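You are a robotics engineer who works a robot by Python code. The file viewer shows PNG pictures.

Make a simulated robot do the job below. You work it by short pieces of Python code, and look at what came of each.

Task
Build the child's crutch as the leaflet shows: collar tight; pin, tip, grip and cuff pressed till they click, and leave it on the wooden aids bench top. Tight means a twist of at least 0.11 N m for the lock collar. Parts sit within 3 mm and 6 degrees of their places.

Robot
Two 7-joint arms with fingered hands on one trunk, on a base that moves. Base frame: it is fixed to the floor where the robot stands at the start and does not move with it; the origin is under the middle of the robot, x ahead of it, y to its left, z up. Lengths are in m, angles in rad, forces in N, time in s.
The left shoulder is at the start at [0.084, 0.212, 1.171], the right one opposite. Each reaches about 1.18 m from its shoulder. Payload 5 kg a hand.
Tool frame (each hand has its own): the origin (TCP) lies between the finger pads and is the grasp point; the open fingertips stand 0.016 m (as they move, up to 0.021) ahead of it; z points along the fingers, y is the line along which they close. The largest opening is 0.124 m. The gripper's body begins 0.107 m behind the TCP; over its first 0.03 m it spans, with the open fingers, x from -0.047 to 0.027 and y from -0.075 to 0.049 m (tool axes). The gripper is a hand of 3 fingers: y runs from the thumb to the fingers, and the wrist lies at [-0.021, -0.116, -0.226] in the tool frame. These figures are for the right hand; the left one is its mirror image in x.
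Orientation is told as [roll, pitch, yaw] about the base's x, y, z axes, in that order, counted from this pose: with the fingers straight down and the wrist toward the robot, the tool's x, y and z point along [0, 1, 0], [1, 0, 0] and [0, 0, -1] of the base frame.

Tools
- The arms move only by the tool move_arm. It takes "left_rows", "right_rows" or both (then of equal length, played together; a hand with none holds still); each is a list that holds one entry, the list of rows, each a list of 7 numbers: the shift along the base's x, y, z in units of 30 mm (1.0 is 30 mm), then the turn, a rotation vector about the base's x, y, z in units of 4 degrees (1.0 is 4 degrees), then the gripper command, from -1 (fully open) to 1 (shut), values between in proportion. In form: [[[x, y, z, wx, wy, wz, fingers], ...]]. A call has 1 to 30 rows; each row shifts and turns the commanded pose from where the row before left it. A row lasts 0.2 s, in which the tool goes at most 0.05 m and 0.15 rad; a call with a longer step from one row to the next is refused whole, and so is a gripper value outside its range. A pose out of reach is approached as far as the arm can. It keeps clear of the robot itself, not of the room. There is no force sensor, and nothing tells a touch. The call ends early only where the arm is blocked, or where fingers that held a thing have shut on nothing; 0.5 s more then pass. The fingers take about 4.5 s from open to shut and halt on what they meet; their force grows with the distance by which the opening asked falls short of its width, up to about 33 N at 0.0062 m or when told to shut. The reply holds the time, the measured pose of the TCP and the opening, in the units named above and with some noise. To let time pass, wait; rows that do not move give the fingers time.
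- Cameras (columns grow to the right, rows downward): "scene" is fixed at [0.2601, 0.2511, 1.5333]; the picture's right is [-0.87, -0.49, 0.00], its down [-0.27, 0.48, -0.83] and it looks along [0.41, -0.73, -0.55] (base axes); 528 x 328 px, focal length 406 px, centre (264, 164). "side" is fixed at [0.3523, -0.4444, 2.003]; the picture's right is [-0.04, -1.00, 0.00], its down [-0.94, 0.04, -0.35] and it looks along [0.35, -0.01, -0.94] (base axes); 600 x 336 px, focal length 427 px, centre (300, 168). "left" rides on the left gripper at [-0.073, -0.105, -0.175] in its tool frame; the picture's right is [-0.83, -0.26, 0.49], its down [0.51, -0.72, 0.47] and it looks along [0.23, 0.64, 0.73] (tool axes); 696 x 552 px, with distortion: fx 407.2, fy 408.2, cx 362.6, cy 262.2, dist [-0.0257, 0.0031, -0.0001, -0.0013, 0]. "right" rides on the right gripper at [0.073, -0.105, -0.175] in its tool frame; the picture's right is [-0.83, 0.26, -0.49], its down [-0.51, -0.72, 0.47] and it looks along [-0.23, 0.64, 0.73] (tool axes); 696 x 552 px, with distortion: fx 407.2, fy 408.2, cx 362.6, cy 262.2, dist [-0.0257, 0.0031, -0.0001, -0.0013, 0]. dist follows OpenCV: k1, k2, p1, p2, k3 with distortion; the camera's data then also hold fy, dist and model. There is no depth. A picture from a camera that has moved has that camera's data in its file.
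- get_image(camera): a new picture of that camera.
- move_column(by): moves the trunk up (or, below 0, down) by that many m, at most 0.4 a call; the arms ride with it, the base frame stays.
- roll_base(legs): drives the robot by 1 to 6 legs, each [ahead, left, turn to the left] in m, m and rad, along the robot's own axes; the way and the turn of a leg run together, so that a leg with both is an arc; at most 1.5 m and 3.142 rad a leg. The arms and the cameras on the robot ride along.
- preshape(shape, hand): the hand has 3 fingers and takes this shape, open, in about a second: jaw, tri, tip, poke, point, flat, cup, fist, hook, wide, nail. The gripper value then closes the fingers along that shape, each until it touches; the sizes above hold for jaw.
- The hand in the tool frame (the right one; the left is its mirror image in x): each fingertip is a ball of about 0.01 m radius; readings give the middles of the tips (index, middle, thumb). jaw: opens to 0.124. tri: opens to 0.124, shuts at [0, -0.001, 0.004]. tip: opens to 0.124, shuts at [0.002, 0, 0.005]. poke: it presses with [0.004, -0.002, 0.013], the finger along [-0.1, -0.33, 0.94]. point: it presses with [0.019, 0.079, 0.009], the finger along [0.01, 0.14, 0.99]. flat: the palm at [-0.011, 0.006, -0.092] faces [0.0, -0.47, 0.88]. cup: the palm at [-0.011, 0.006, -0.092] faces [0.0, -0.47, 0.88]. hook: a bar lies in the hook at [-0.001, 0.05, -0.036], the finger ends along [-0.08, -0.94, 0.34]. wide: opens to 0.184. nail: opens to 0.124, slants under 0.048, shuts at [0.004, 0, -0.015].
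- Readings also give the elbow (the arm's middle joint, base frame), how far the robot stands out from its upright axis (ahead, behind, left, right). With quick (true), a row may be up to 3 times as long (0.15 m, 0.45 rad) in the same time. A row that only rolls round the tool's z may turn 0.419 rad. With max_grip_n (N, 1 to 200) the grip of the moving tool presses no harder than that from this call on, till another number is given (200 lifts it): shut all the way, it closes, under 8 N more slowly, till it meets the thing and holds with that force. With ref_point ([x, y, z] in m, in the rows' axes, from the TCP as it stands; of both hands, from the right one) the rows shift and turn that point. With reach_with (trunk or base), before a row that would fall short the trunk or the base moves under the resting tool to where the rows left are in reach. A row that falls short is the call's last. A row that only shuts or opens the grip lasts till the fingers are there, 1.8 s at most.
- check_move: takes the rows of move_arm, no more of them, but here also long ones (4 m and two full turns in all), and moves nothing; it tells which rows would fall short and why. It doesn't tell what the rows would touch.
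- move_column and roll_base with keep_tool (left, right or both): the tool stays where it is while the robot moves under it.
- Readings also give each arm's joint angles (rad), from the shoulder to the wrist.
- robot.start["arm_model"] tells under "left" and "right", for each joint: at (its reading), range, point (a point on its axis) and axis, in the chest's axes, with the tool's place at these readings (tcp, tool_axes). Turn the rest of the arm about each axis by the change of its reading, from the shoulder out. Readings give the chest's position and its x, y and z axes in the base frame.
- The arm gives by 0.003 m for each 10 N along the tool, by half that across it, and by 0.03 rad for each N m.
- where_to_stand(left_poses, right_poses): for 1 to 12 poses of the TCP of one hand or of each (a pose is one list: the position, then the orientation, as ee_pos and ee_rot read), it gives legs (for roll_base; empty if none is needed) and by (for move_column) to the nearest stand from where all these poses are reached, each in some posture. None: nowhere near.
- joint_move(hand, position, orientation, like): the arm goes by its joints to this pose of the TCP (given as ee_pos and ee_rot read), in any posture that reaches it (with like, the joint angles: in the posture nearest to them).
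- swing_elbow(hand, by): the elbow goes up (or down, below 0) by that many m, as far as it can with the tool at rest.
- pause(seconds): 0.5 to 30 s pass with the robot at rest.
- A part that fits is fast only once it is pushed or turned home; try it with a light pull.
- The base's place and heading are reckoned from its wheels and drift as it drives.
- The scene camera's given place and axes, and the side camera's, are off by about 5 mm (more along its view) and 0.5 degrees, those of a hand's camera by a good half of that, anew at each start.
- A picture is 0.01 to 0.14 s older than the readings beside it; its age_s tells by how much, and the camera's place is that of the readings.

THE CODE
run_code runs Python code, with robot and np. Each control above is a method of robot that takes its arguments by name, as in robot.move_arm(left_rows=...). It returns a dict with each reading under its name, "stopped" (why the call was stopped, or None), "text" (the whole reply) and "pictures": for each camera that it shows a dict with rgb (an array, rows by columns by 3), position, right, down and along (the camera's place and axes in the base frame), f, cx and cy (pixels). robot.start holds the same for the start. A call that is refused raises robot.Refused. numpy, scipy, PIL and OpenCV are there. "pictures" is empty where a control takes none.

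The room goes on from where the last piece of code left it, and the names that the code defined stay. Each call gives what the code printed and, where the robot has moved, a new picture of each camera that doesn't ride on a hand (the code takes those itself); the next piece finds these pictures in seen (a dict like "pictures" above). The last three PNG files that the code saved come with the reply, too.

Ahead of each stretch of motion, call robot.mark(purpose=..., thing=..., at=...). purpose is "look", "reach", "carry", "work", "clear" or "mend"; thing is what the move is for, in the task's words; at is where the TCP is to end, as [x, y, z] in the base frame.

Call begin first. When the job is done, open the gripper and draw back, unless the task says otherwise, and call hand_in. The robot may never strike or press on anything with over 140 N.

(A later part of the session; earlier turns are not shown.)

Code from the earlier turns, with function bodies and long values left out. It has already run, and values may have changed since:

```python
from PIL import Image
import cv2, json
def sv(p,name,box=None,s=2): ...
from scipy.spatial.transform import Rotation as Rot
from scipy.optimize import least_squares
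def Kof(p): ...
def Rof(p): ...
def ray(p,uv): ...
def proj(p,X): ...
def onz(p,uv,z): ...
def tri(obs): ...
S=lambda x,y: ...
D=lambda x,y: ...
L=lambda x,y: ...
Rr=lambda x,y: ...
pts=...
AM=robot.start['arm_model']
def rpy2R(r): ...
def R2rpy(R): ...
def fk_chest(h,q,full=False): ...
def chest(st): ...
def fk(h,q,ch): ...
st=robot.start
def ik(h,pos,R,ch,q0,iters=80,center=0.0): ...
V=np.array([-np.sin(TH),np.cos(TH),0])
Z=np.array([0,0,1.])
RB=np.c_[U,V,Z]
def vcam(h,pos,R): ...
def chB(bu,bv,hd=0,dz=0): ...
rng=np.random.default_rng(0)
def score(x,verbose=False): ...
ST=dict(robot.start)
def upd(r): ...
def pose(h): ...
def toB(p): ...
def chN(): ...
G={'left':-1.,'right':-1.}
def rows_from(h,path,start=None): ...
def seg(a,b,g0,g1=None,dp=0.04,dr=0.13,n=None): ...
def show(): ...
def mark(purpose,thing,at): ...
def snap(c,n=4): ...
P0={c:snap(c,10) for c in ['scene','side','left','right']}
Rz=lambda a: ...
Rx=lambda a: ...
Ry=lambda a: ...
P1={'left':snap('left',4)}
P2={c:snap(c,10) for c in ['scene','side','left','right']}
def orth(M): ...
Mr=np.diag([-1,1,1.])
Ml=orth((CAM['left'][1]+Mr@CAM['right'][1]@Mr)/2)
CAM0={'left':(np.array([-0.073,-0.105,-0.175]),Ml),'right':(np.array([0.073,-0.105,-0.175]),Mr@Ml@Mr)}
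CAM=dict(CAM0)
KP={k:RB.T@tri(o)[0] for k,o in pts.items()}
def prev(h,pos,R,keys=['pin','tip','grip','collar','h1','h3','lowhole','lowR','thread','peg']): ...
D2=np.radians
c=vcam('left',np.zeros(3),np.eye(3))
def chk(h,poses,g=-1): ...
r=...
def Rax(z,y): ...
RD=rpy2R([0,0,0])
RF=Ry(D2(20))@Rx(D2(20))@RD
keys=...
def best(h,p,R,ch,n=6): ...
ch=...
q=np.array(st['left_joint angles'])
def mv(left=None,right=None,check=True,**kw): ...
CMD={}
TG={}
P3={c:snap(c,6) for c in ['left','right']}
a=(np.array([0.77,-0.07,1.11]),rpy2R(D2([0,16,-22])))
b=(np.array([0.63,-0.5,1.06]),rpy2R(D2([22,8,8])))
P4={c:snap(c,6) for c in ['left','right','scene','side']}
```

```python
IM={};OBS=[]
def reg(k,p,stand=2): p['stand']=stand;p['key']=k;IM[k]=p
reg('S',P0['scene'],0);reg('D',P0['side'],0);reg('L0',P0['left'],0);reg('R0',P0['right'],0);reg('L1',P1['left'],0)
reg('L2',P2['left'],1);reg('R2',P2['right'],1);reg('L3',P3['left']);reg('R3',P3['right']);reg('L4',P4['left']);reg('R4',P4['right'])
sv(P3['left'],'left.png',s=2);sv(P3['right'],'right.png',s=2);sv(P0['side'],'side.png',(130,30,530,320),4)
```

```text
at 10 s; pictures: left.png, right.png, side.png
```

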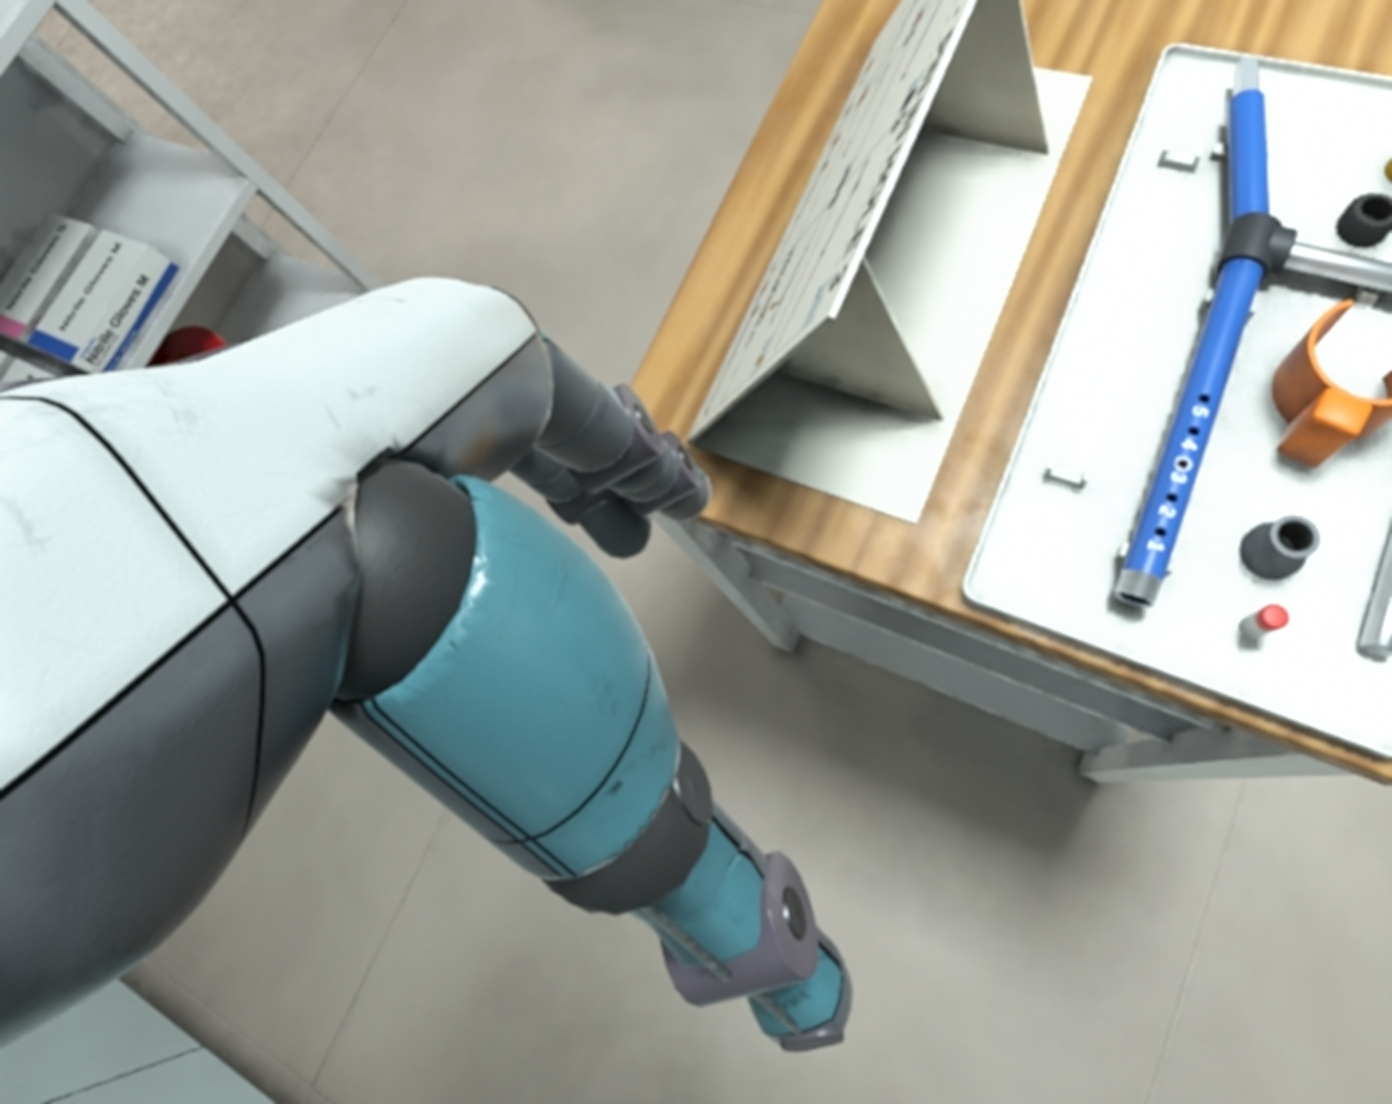

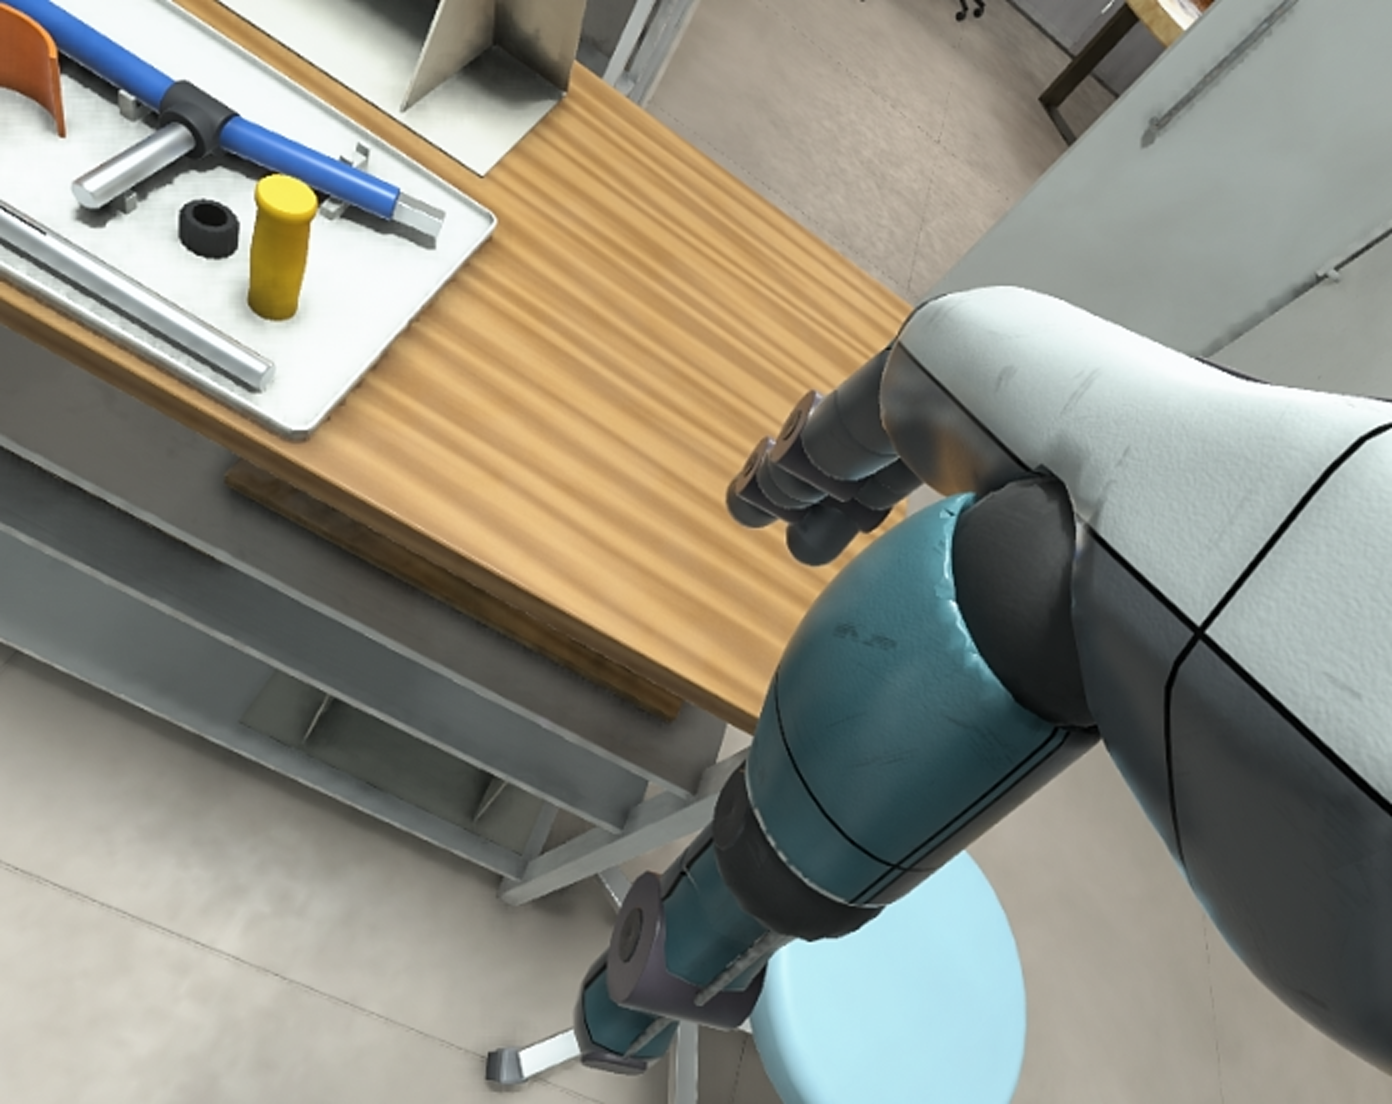

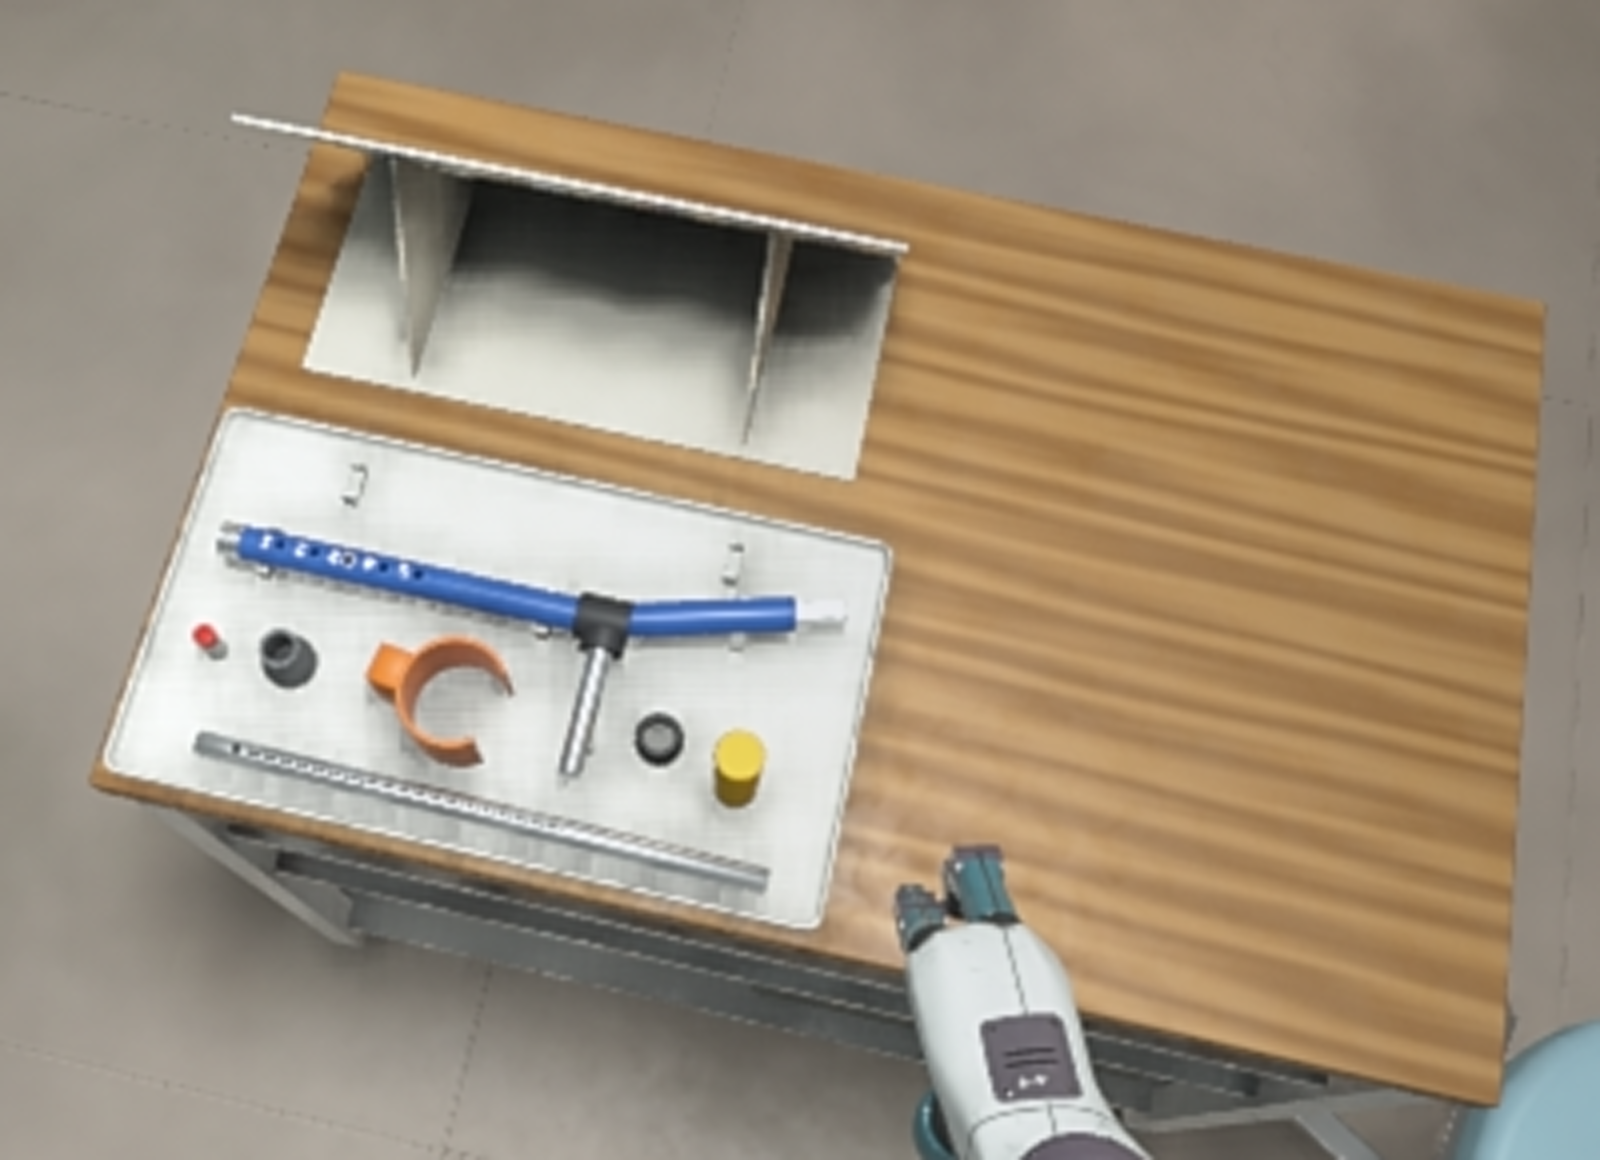

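```python
OBS=[]
def add(k,s,off=(0,0),sig=0.5,**kw):
    for n,uv in kw.items(): OBS.append([k,n,np.array(uv,float)/s+off,sig])
add('S',3,sbL=(320,714),sbR=(706,503),stR=(667,248),pin=(481,830),tip=(542,783),grip=(867,541),collar=(801,630),lowhole=(592,872),tNR=(1246,452),tFR=(842,288),gL=(403,654),gR=(633,531))
add('S',6,(100,160),h1=(315,548),h2=(373,512),h3=(430,478),h4=(485,444),h5=(538,411))
add('D',4,(130,30),sbL=(303,366),sbR=(855,479),stR=(908,247),stL=(232,117),tFL=(340,71),pin=(204,633),tip=(279,647),grip=(741,753),collar=(659,736),h1=(280,544),h2=(314,552),h3=(349,560),h4=(383,567),h5=(418,575),lowhole=(236,748),tNR=(1498,1104),tFR=(1546,304),tNL=(90,784),gL=(414,378),gR=(745,444))
add('L0',2,sbL=(1077,510),stL=(948,141),tFL=(931,279),pin=(1218,867),tip=(1346,843),h1=(1229,700),h2=(1285,688),h3=(1344,676),gL=(1211,452))
add('R0',2,sbL=(329,62),sbR=(695,399),stR=(905,146),pin=(61,81),tip=(128,137),grip=(520,454),collar=(438,437),h1=(205,94),h2=(232,118),h3=(259,143),h4=(286,168),h5=(313,193),gL=(413,125),gR=(631,327),lend=(288,450))
add('L1',1.5,sbL=(758,169),tFL=(549,108),gL=(793,108),pin=(989,242),tip=(1018,198),h1=(928,184),h2=(940,165),h3=(952,146),h4=(965,126),h5=(979,105))
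add('L3',2,sbL=(917,521),sbR=(1092,76),gL=(941,419),gR=(1047,153),stL=(833,317),pin=(1274,616),tip=(1297,537),h1=(1161,532),h2=(1172,498),h3=(1183,464),h4=(1194,431),h5=(1205,398),collar=(1377,208))
add('R3',2,sbR=(482,176),gR=(402,110),grip=(286,193),collar=(209,213),lend=(45,231))
add('L4',2,sbR=(972,173),gR=(876,269),pin=(798,973),tip=(865,889),collar=(1216,468),grip=(1372,316),h1=(734,813),h2=(764,778),h3=(794,742),h4=(824,705),h5=(855,668),lowhole=(970,1020),lend=(1305,648))
add('R4',2,sbL=(212,119),sbR=(697,315),gL=(309,147),gR=(600,264),grip=(421,459),h1=(64,204),h2=(94,217),h3=(125,231),h4=(157,245),h5=(190,258),lend=(210,545),tFR=(1375,345))
def darkc(p,uv,r=4,ch=2):
    a=p['rgb'][...,ch].astype(float);uv=np.array(uv,float)
    for it in range(4):
        g=np.mgrid[-r:r+.01:.25,-r:r+.01:.25];m=(g**2).sum(0)<=r*r
        v=cv2.remap(a.astype(np.float32),(uv[0]-.5+g[1]).astype(np.float32),(uv[1]-.5+g[0]).astype(np.float32),cv2.INTER_CUBIC)
        t=(v[m].min()+np.percentile(v[m],65))/2;w=np.clip(t-v,0,None)**.5*m
        uv=uv+[(w*g[1]).sum()/w.sum(),(w*g[0]).sum()/w.sum()]
    return uv
for o in OBS:
    if o[1][0]=='h' and o[0] not in 'SD' and (o[0],o[1])!=('L4','h1'):
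        n=darkc(IM[o[0]],o[2])
        if np.linalg.norm(n-o[2])<1: o[2]=n;o[3]=0.3
    if o[1] in('pin','collar','gL','gR','stL','stR','grip'): o[3]=0.8
MC={c:np.zeros(6) for c in['left','right','scene','side']};BS={0:np.zeros(3),2:np.zeros(3)};PN={};XP={}
def cor(p,mc=None,bs=None,pn=None):
    mc=MC[p['name']] if mc is None else mc;bs=BS.get(p.get('stand',2),np.zeros(3)) if bs is None else bs
    if p['name'] in('scene','side') and 'stand' not in p: bs=BS[0]
    pn=PN.get(p.get('key'),np.zeros(6)) if pn is None else pn
    R=Rof(p);pos=p['position']+R.T@(mc[:3]+pn[:3]);R=Rot.from_rotvec(mc[3:]+pn[3:]).as_matrix()@R
    Q=Rz(bs[2]);q=dict(p);q['position']=Q@pos+[bs[0],bs[1],0];q['right'],q['down'],q['along']=R@Q.T;return q
TOBS=[]
def BA(verbose=True):
    ks=sorted({o[0] for o in OBS});ns=sorted({o[1] for o in OBS});hk=[k for k in ks if k not in 'SD']
    for n in ns:
        if n not in XP: XP[n]=tri([(cor(IM[o[0]]),o[2]) for o in OBS if o[1]==n])[0]
    cs=list(MC);grp={k:([ns.index(o[1]) for o in OBS if o[0]==k],np.array([o[2] for o in OBS if o[0]==k]),np.array([o[3] for o in OBS if o[0]==k])) for k in ks}
    sg=np.r_[np.tile([.002,.002,.003,.004,.004,.004],2),np.tile([.004,.004,.007,.007,.007,.007],2),[.006,.006,.012],np.tile([.0004]*3+[.001]*3,len(hk))]
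    def un(x):
        y=x[:len(sg)]*sg;return {c:y[6*i:6*i+6] for i,c in enumerate(cs)},y[24:27],{k:y[27+6*i:33+6*i] for i,k in enumerate(hk)},x[len(sg):].reshape(-1,3)/1000
    def f(x):
        mc,b,pn,X=un(x);r=[x[:len(sg)]]
        for k in ks:
            p=IM[k];c=cor(p,mc[p['name']],b if p['stand']==0 else np.zeros(3),pn.get(k,np.zeros(6)));i,uv,s=grp[k]
            e=((proj(c,X[i]).reshape(-1,2)-uv)/s[:,None]).ravel();r.append(e/(1+(e/2.5)**2)**.25)
        for h,Xt,uv,s in TOBS:
            c=vcam(h,np.zeros(3),np.eye(3));c['name']=h;r.append((proj(cor(c,mc[h]),Xt)-uv)/s)
        return np.concatenate(r)
    r=least_squares(f,np.r_[np.zeros(len(sg)),np.concatenate([XP[n] for n in ns])*1000],max_nfev=20)
    mc,b,pn,X=un(r.x);MC.update(mc);BS[0]=b;PN.update(pn);sd=np.sqrt(np.diag(np.linalg.inv(r.jac.T@r.jac)))
    print('cost',r.cost*2,'dof',len(r.fun)-len(r.x))
    for i,c in enumerate(cs): print(c,(mc[c]*1000).round(1),'+-',(sd[6*i:6*i+6]*sg[6*i:6*i+6]*1000).round(1))
    print('base',b)
    for i,n in enumerate(ns):
        XP[n]=X[i]
        if verbose: print(n,X[i],sd[len(sg)+3*i:][:3].round(1))
    for o in OBS:
        e=proj(cor(IM[o[0]]),XP[o[1]])-o[2]
        if np.abs(e).max()>2.5*o[3]: print('out',o[0],o[1],e)
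BA()
```

```text
code13:53: RuntimeWarning: invalid value encountered in sqrt
  mc,b,pn,X=un(r.x);MC.update(mc);BS[0]=b;PN.update(pn);sd=np.sqrt(np.diag(np.linalg.inv(r.jac.T@r.jac)))
cost 100.35174003019189 dof 165
left [-0.3  1.5 -2.3 -2.1 -1.3  0.5] +- [1.3 1.4 1.4 1.8 2.1 1.8]
right [ 1.  -2.   2.8 -1.5 -1.1 -0.3] +- [1.4 1.5 1.8 2.4 2.1 1.9]
scene [-1.4 -2.9 -6.3  0.1 -1.8 -0.5] +- [2.8 2.8 2.9 2.6 2.7 3.3]
side [-0.8 -1.4  0.4 -1.9  3.1  2.5] +- [3.1 3.2 3.  2.8 2.6 2.5]
base [-0.0005 -0.0026  0.0024]
collar [ 0.7308 -0.2631  0.8768] [1.4 1.2 1.9]
gL [ 0.9653 -0.0216  0.8542] [1.4 1.3 2. ]
gR [ 0.9654 -0.2742  0.8534] [1.5 1.3 2.1]
grip [ 0.7135 -0.3209  0.9481] [1.3 1.1 1.7]
h1 [0.8032 0.0244 0.8892] [1.3 1.2 1.6]
h2 [ 0.8031 -0.0005  0.889 ] [1.3 1.2 1.6]
h3 [ 0.8032 -0.0256  0.8892] [1.3 1.2 1.6]
h4 [ 0.803  -0.0506  0.8889] [1.3 1.2 1.6]
h5 [ 0.803  -0.0758  0.889 ] [1.3 1.1 1.6]
lend [ 0.6547 -0.2154  0.874 ] [1.4 1.2 1.7]
lowhole [0.6594 0.0146 0.8727] [1.4 1.3 2. ]
pin [0.7285 0.0546 0.8929] [1.4 1.3 1.7]
sbL [0.9545 0.0619 0.8528] [1.3 1.3 1.9]
sbR [ 0.954  -0.3578  0.8529] [1.4 1.2 2. ]
stL [0.9946 0.0616 1.116 ] [1.3 1.4 1.8]
stR [ 0.9948 -0.3587  1.1138] [2.8 1.5 2.3]
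tFL [1.214  0.1107 0.852 ] [1.8 1.6 2.6]
tFR [ 1.2121 -0.8456  0.8503] [4.6 3.3 4.1]
tNL [-1.4206 -5.5331 15.1866] [nan nan nan]
tNR [ 0.6182 -0.8449  0.8429] [2.6 3.8 4.8]
tip [0.73   0.0019 0.8944] [1.4 1.2 1.6]
out L0 tip [1.4208 0.5945]
out L1 h1 [-1.991  -0.4137]
out L1 h5 [0.0175 2.5356]
out L4 grip [0.4871 2.6758]
at 10 s; pictures: none, as the robot has not moved
```

```python
OBS=[o for o in OBS if o[1]!='tNL' and (o[0],o[1]) not in[('L1','h1'),('L1','h5'),('L4','grip')]]
from scipy.ndimage import gaussian_filter1d
nrm=lambda v:np.array(v,float)/np.linalg.norm(v)
def sil(c,A,B,r,side,n=20,r2=None):
    A=np.array(A,float);B=np.array(B,float);d=nrm(B-A);w=c['position']-A;w=w-d*(w@d);L_=np.linalg.norm(w);w/=L_
    s=np.linspace(0,1,n)[:,None];rr=r+((r if r2 is None else r2)-r)*s
    return A+(B-A)*s+rr*(w*rr/L_+side*np.cross(d,w)*np.sqrt(np.clip(1-(rr/L_)**2,0,1)))
def circ(c,C,d,r,a0=0,a1=360,n=36):  # angle 0 faces the camera
    C=np.array(C,float);d=nrm(d);w=c['position']-C;w=nrm(w-d*(w@d));a=D2(np.linspace(a0,a1,n))[:,None]
    return C+r*(np.cos(a)*w+np.sin(a)*np.cross(d,w))
def line(A,B,n=10): return np.linspace(np.array(A,float),np.array(B,float),n)
def edges(c,uv,w,wt=None):
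    t=np.gradient(uv,axis=0);t/=np.linalg.norm(t,axis=1)[:,None]+1e-12;N=np.c_[-t[:,1],t[:,0]]
    s=np.arange(-w-1,w+1.01,.125);g=uv[:,None]+N[:,None]*s[None,:,None]-.5
    v=cv2.remap(c['rgb'].astype(np.float32),g[...,0].astype(np.float32),g[...,1].astype(np.float32),cv2.INTER_CUBIC)
    d=gaussian_filter1d(v,5,axis=1,order=1,mode='nearest')*8
    d=np.linalg.norm(d,axis=2) if wt is None else np.abs(d@np.array(wt))
    d=d[:,8:-8];s=s[8:-8];i=(d*(1-.3*(s/w)**2)).argmax(1);st_=d[np.arange(len(i)),i]
    ok=(i>0)&(i<len(s)-1)&(st_>6)&(uv[:,0]>3)&(uv[:,1]>3)&(uv[:,0]<c['rgb'].shape[1]-3)&(uv[:,1]<c['rgb'].shape[0]-3)
    return uv+N*s[i][:,None],N,ok
def fit(model,x0,sg,cams,ws=(4,3,2,1.5),wt=None,pr=True):
    x0=np.array(x0,float);sg=np.array(sg,float);y=np.zeros(len(x0))
    for w in ws:
        E=[]
        for c in cams:
            e=[edges(c,proj(c,X),w,wt) for X in model(x0+y*sg,c)];E.append([np.concatenate(a) for a in zip(*e)])
        def f(y):
            r=[y]
            for c,(q,N,ok) in zip(cams,E):
                e=((proj(c,np.vstack(model(x0+y*sg,c)))-q)*N).sum(1)[ok];r.append(np.sign(e)*np.sqrt(np.log1p((e/(w/3))**2))*.7)
            return np.concatenate(r)
        r=least_squares(f,y,max_nfev=30);y=r.x
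    sd=np.sqrt(np.diag(np.linalg.inv(r.jac.T@r.jac)))*sg
    if pr: print('fit',x0+y*sg,'sd(e-3)',(sd*1000).round(2),'n',len(r.fun),'med',np.median(np.abs(r.fun[len(y):])).round(2))
    return x0+y*sg
def ov(c,curves=(),box=None,s=None,pts=(),size=700,m=15,gam=1):
    uvs=[proj(c,X).reshape(-1,2) for X in curves];pp=[proj(c,X) for X in pts]
    if box is None:
        a=np.vstack(uvs+pp);box=(a[:,0].min()-m,a[:,1].min()-m,a[:,0].max()+m,a[:,1].max()+m)
    H_,W_=c['rgb'].shape[:2];box=(int(np.clip(box[0],0,W_-20)),int(np.clip(box[1],0,H_-20)),int(np.clip(box[2],20,W_)),int(np.clip(box[3],20,H_)))
    s=s or max(1,int(size/max(box[2]-box[0],box[3]-box[1])))
    a=cv2.resize(np.ascontiguousarray(c['rgb'][box[1]:box[3],box[0]:box[2]]),None,fx=s,fy=s,interpolation=cv2.INTER_CUBIC)
    if gam!=1: a=(255*(a/255.)**gam).astype(np.uint8)
    for uv in uvs: cv2.polylines(a,[np.clip((uv-box[:2])*s*16-8,-1e6,1e6).astype(np.int32)],False,(255,0,255),1,cv2.LINE_AA,4)
    for uv in pp: cv2.drawMarker(a,tuple(np.clip((uv-box[:2])*s,-1e5,1e5).astype(int).tolist()),(0,255,0),cv2.MARKER_CROSS,11,1)
    cv2.putText(a,'%s %d,%d x%d'%(c.get('key',''),box[0],box[1],s),(3,14),0,.5,(255,0,0),1)
    return a
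def mont(ims,name,cols=2):
    h=max(a.shape[0] for a in ims);w=max(a.shape[1] for a in ims);cols=min(cols,len(ims));M=np.zeros((h*((len(ims)+cols-1)//cols),w*cols,3),np.uint8)
    for i,a in enumerate(ims): M[i//cols*h:,i%cols*w:][:a.shape[0],:a.shape[1]]=a
    Image.fromarray(M).save(name);print(name,'cell',w,h)
C=lambda k:cor(IM[k])
def mtube(x,c):
    A=[x[0],0.0 if c['key']=='L4' else 0.045,x[1]];B=[x[2],-0.19,x[3]];return [sil(c,A,B,x[4],1,40),sil(c,A,B,x[4],-1,40)]
cams=[C(k) for k in['L0','R0','L3','L4','R4']]
xt=fit(mtube,[.803,.8765,.803,.8765,.0125],[.003]*5,cams,wt=[-1,0,1])
def mtop(x,c):
    A=[x[0],-0.24,x[1]];B=[x[2],-0.34,x[3]];return [sil(c,A,B,x[4],1,30),sil(c,A,B,x[4],-1,30)]
xtop=fit(mtop,[.809,.8765,.833,.8765,.0125],[.004]*5,[C(k) for k in['R0','L3','L4','R4','R3']],wt=[-1,0,1],ws=(6,4,2,1.5))
def mlow(x,c):
    A=[x[0],0.03,x[1]];B=[x[2],-0.36,x[3]];return [sil(c,A,B,x[4],1,40),sil(c,A,B,x[4],-1,40)]
xl=fit(mlow,[.659,.863,.652,.863,.01],[.003,.001,.003,.001,.001],[C(k) for k in['R0','L4','R4','R3','D']],ws=(3,2,1.5))
mont([ov(c,mtube(xt,c)+mlow(xl,c)+mtop(xtop,c),size=1100) for c in [C('L4'),C('R4')]],'a.png')
mont([ov(C(k),pts=[XP['collar']],m=35,s=8,gam=.6) for k in['L4','R0','R3','L3']]+[ov(C(k),pts=[[.803,.065,.877]],m=35,s=8) for k in['L0','L1']],'b.png',3)
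```

```text
fit [0.8031 0.8782 0.8026 0.8779 0.0116] sd(e-3) [0.13 0.32 0.15 0.34 0.05] n 350 med 0.17
fit [0.8101 0.8768 0.8365 0.8765 0.0118] sd(e-3) [0.16 0.25 0.17 0.27 0.06] n 299 med 0.17
fit [0.6595 0.8639 0.6515 0.8636 0.0094] sd(e-3) [0.13 0.42 0.16 0.41 0.05] n 310 med 0.19
a.png cell 939 872
b.png cell 560 560
at 10 s; pictures: a.png, b.png
```

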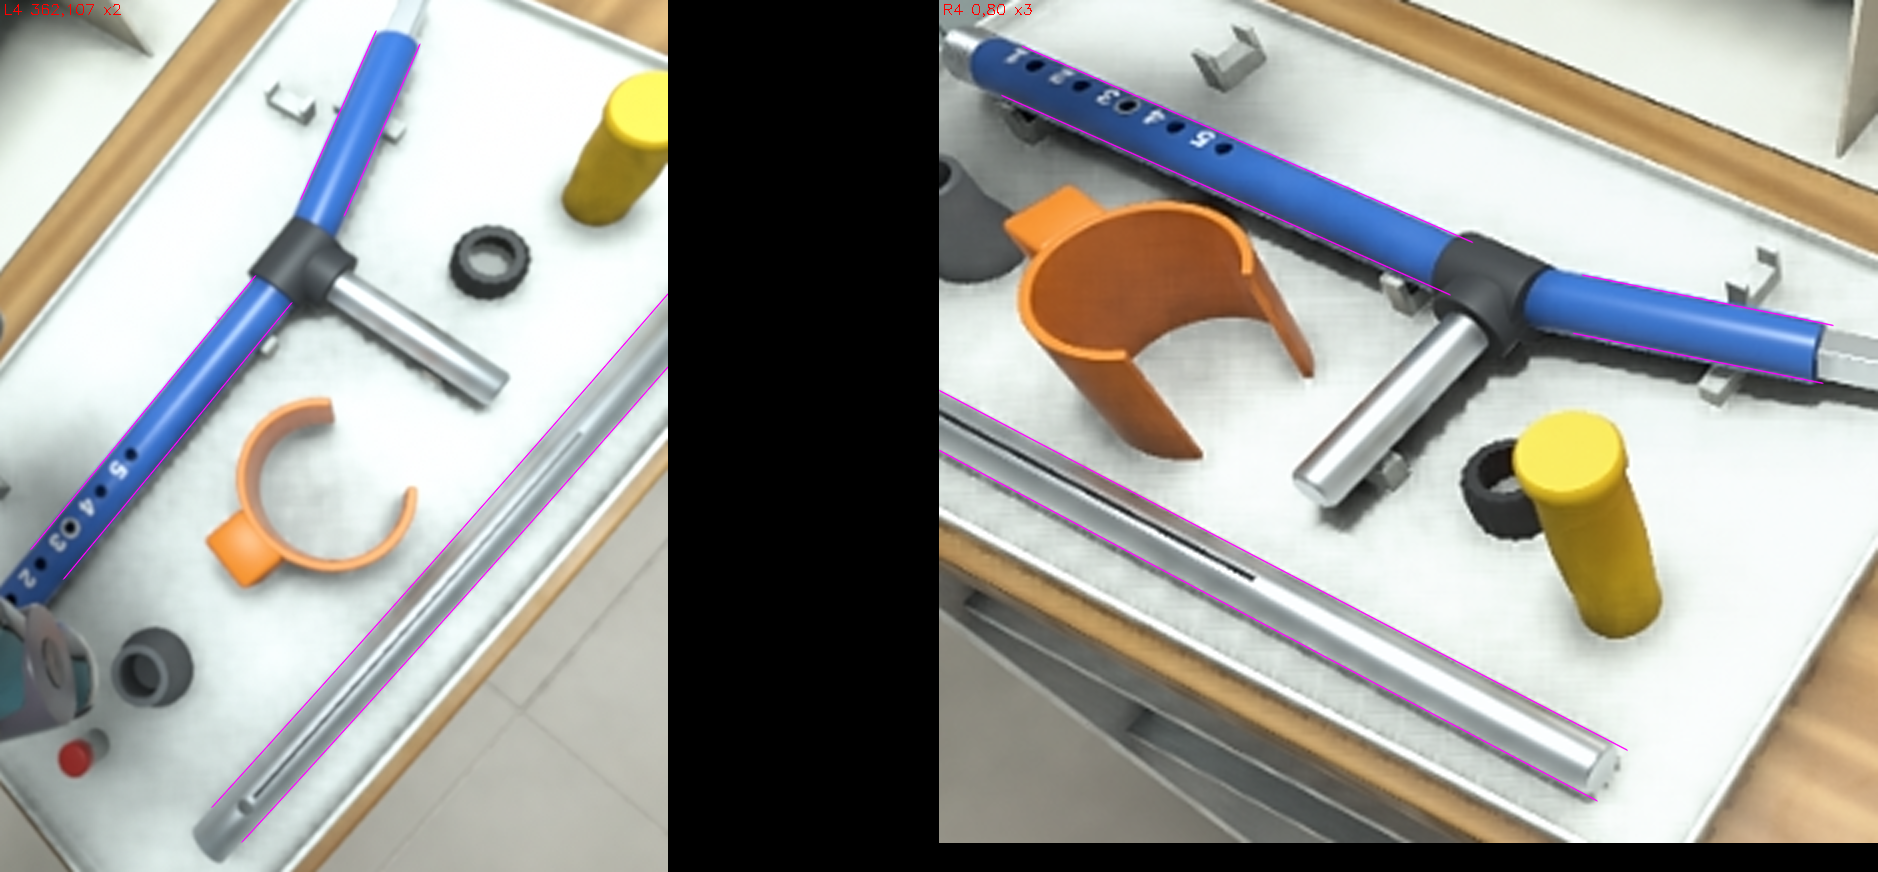

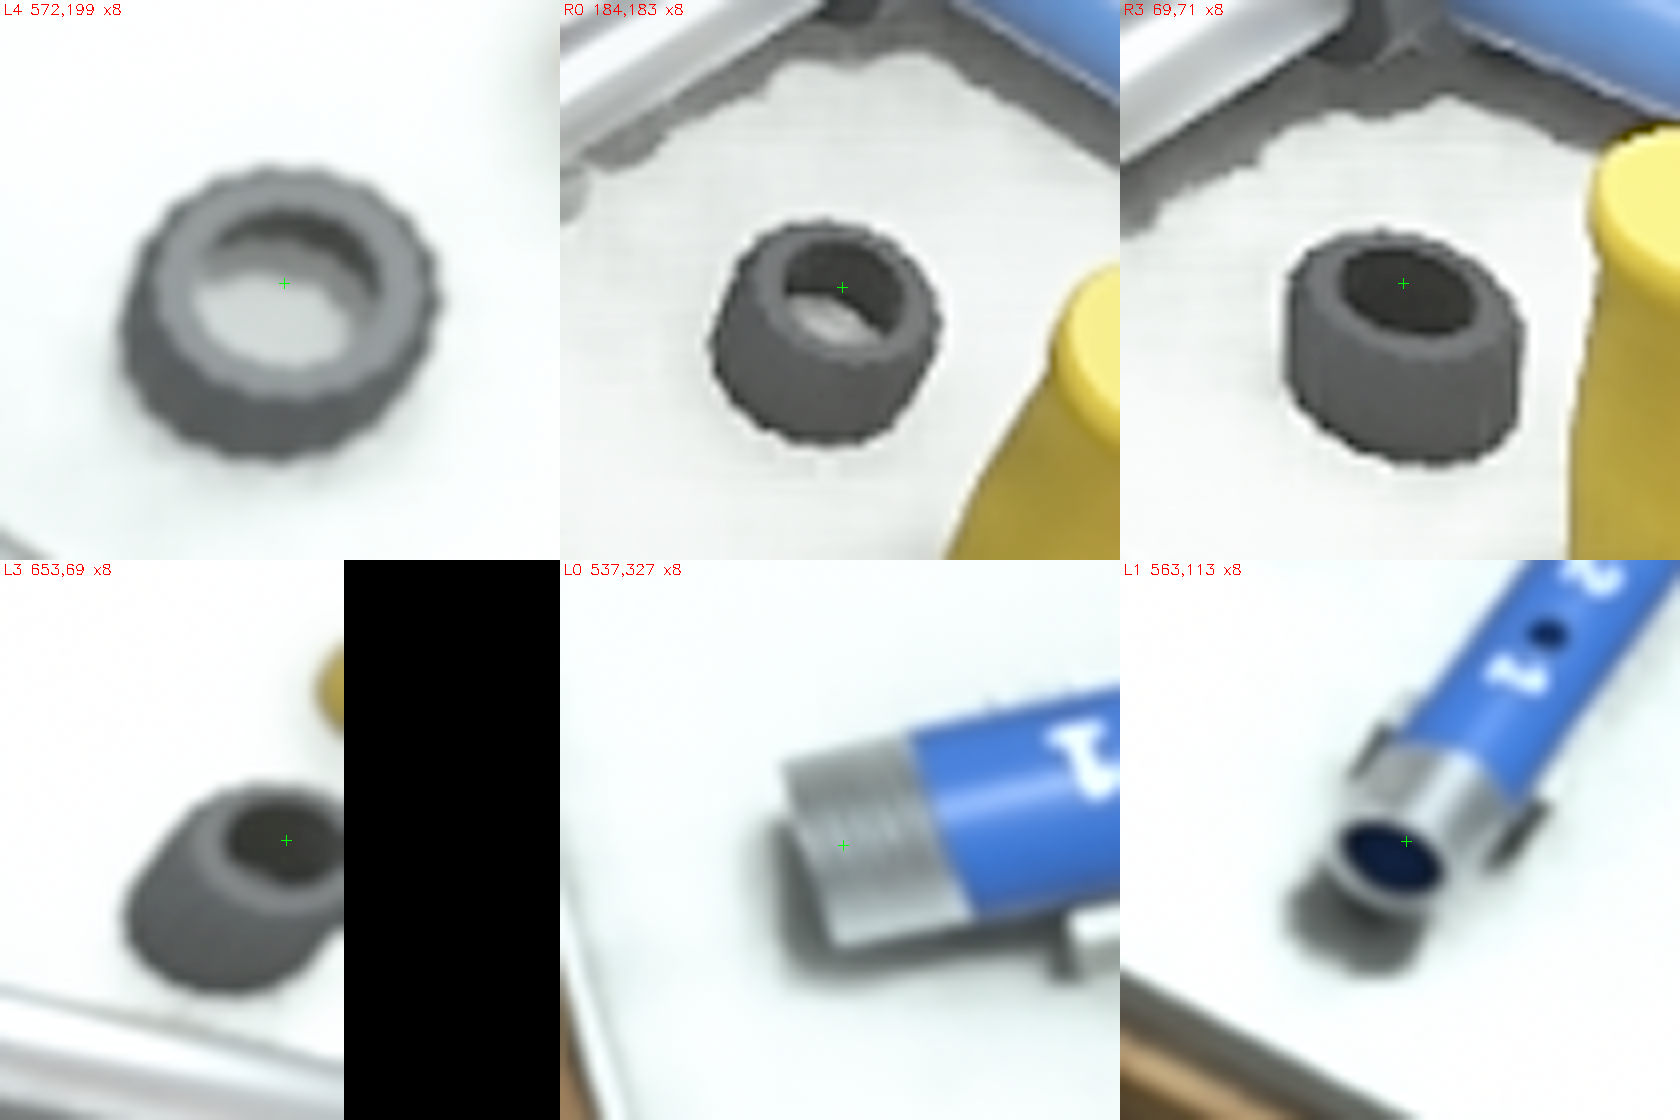

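```python
ZF=0.854
def mcol(x,c):
    A=[x[0],x[1],x[2]];B=[x[0],x[1],x[3]]
    return [circ(c,A,Z,x[4],-80,80,24),sil(c,A,B-Z*.004,x[4],1,6),sil(c,A,B-Z*.004,x[4],-1,6),circ(c,B,Z,x[5],-180,180,30)]
cams=[C(k) for k in['L4','R0','R3','L3']]
xc=fit(mcol,[.7308,-.2631,.854,.877,.016,.01],[.002]*6,cams,ws=(2.5,2,1.5))
ims=[ov(c,mcol(xc,c),size=420,gam=.6) for c in cams]
def mthr(x,c):
    A=[x[0],x[1],x[2]];B=[x[0],x[3],x[2]]
    return [circ(c,A,V,x[4],-80,80,16),sil(c,A,B,x[4],1,8),sil(c,A,B,x[4],-1,8),circ(c,B,V,x[4],-70,70,16)]+([circ(c,A,V,x[5],-180,180,30)] if c['key'] in('L1','S') else [])
cams=[C(k) for k in['L0','L1','L3','S']]
xth=fit(mthr,[.803,.071,.8775,.055,.012,.0098],[.002]*6,cams,ws=(2.5,2,1.5))
ims+=[ov(c,mthr(xth,c),size=420) for c in cams]
def mpin(x,c):
    A=[x[0],x[1],x[2]];B=[x[0],x[1],x[3]]
    return [circ(c,A,Z,x[4],-80,80,12),sil(c,A,B,x[4],1,4),sil(c,A,B,x[4],-1,4),circ(c,B,Z,x[4],100,260,12)]
cams=[C(k) for k in['L4','R0','L0','L1']]
xp=fit(mpin,[.7285,.0546,.883,.893,.007],[.002]*5,cams+[C('L3'),C('S')],ws=(2.5,2,1.5),wt=[1,-1,0])
ims+=[ov(c,mpin(xp,c),size=420,m=22) for c in cams]
def mtip(x,c):
    A=[x[0],x[1],ZF+.001];B=[x[0],x[1],x[2]]
    return [circ(c,A,Z,x[3],-80,80,20),circ(c,B,Z,x[4],100,260,16),circ(c,B,Z,x[5],0,360,24)]
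cams=[C(k) for k in['L4','R0','L3','L1']]
xtp=fit(mtip,[.73,.002,.894,.019,.0135,.0098],[.002]*6,cams+[C('L0'),C('S')],ws=(2.5,2,1.5))
ims+=[ov(c,mtip(xtp,c),size=420,m=8,gam=.7) for c in cams]
mont(ims,'a.png',4)
def T(*a): 
    X,e=tri([(C(a[i]),np.array(a[i+1])) for i in range(0,len(a),2)]);print(X,np.array(e).ravel());return X
print('cuff horns');T('L4',(528,306.5),'R0',(30*1+140,130+65/6.),'R4',(312/3,80+272/3));T('L4',(570,351.5),'R0',(778/6,912/6),'R4',(186/3,80+360/3))
mont([ov(C('L4'),box=(440,280,640,420),s=5),ov(C('R4'),box=(0,120,200,300),s=5),ov(C('R0'),box=(80,80,260,220),s=5),ov(C('L4'),box=(420,420,600,552),s=5)],'b.png')
```

```text
fit [ 0.7307 -0.2637  0.8538  0.8761  0.0169  0.0101] sd(e-3) [0.09 0.1  0.3  0.28 0.11 0.12] n 240 med 0.22
fit [0.8028 0.0717 0.8768 0.0532 0.012  0.01  ] sd(e-3) [0.16 0.19 0.35 0.24 0.15 0.32] n 243 med 0.56
fit [0.7283 0.0546 0.8831 0.8937 0.0073] sd(e-3) [0.09 0.1  0.33 0.3  0.09] n 197 med 0.2
fit [0.7301 0.0016 0.8941 0.0187 0.0138 0.01  ] sd(e-3) [0.07 0.07 0.18 0.09 0.13 0.07] n 362 med 0.18
a.png cell 420 413
cuff horns
[ 0.7414 -0.1582  0.915 ] [-0.3 -1.  -0.7  0.1 -0.2 -0.1]
[ 0.6915 -0.1482  0.9127] [-0.3 -0.6 -0.3  0.3 -0.3 -0.2]
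b.png cell 1000 900
at 10 s; pictures: a.png, b.png
```

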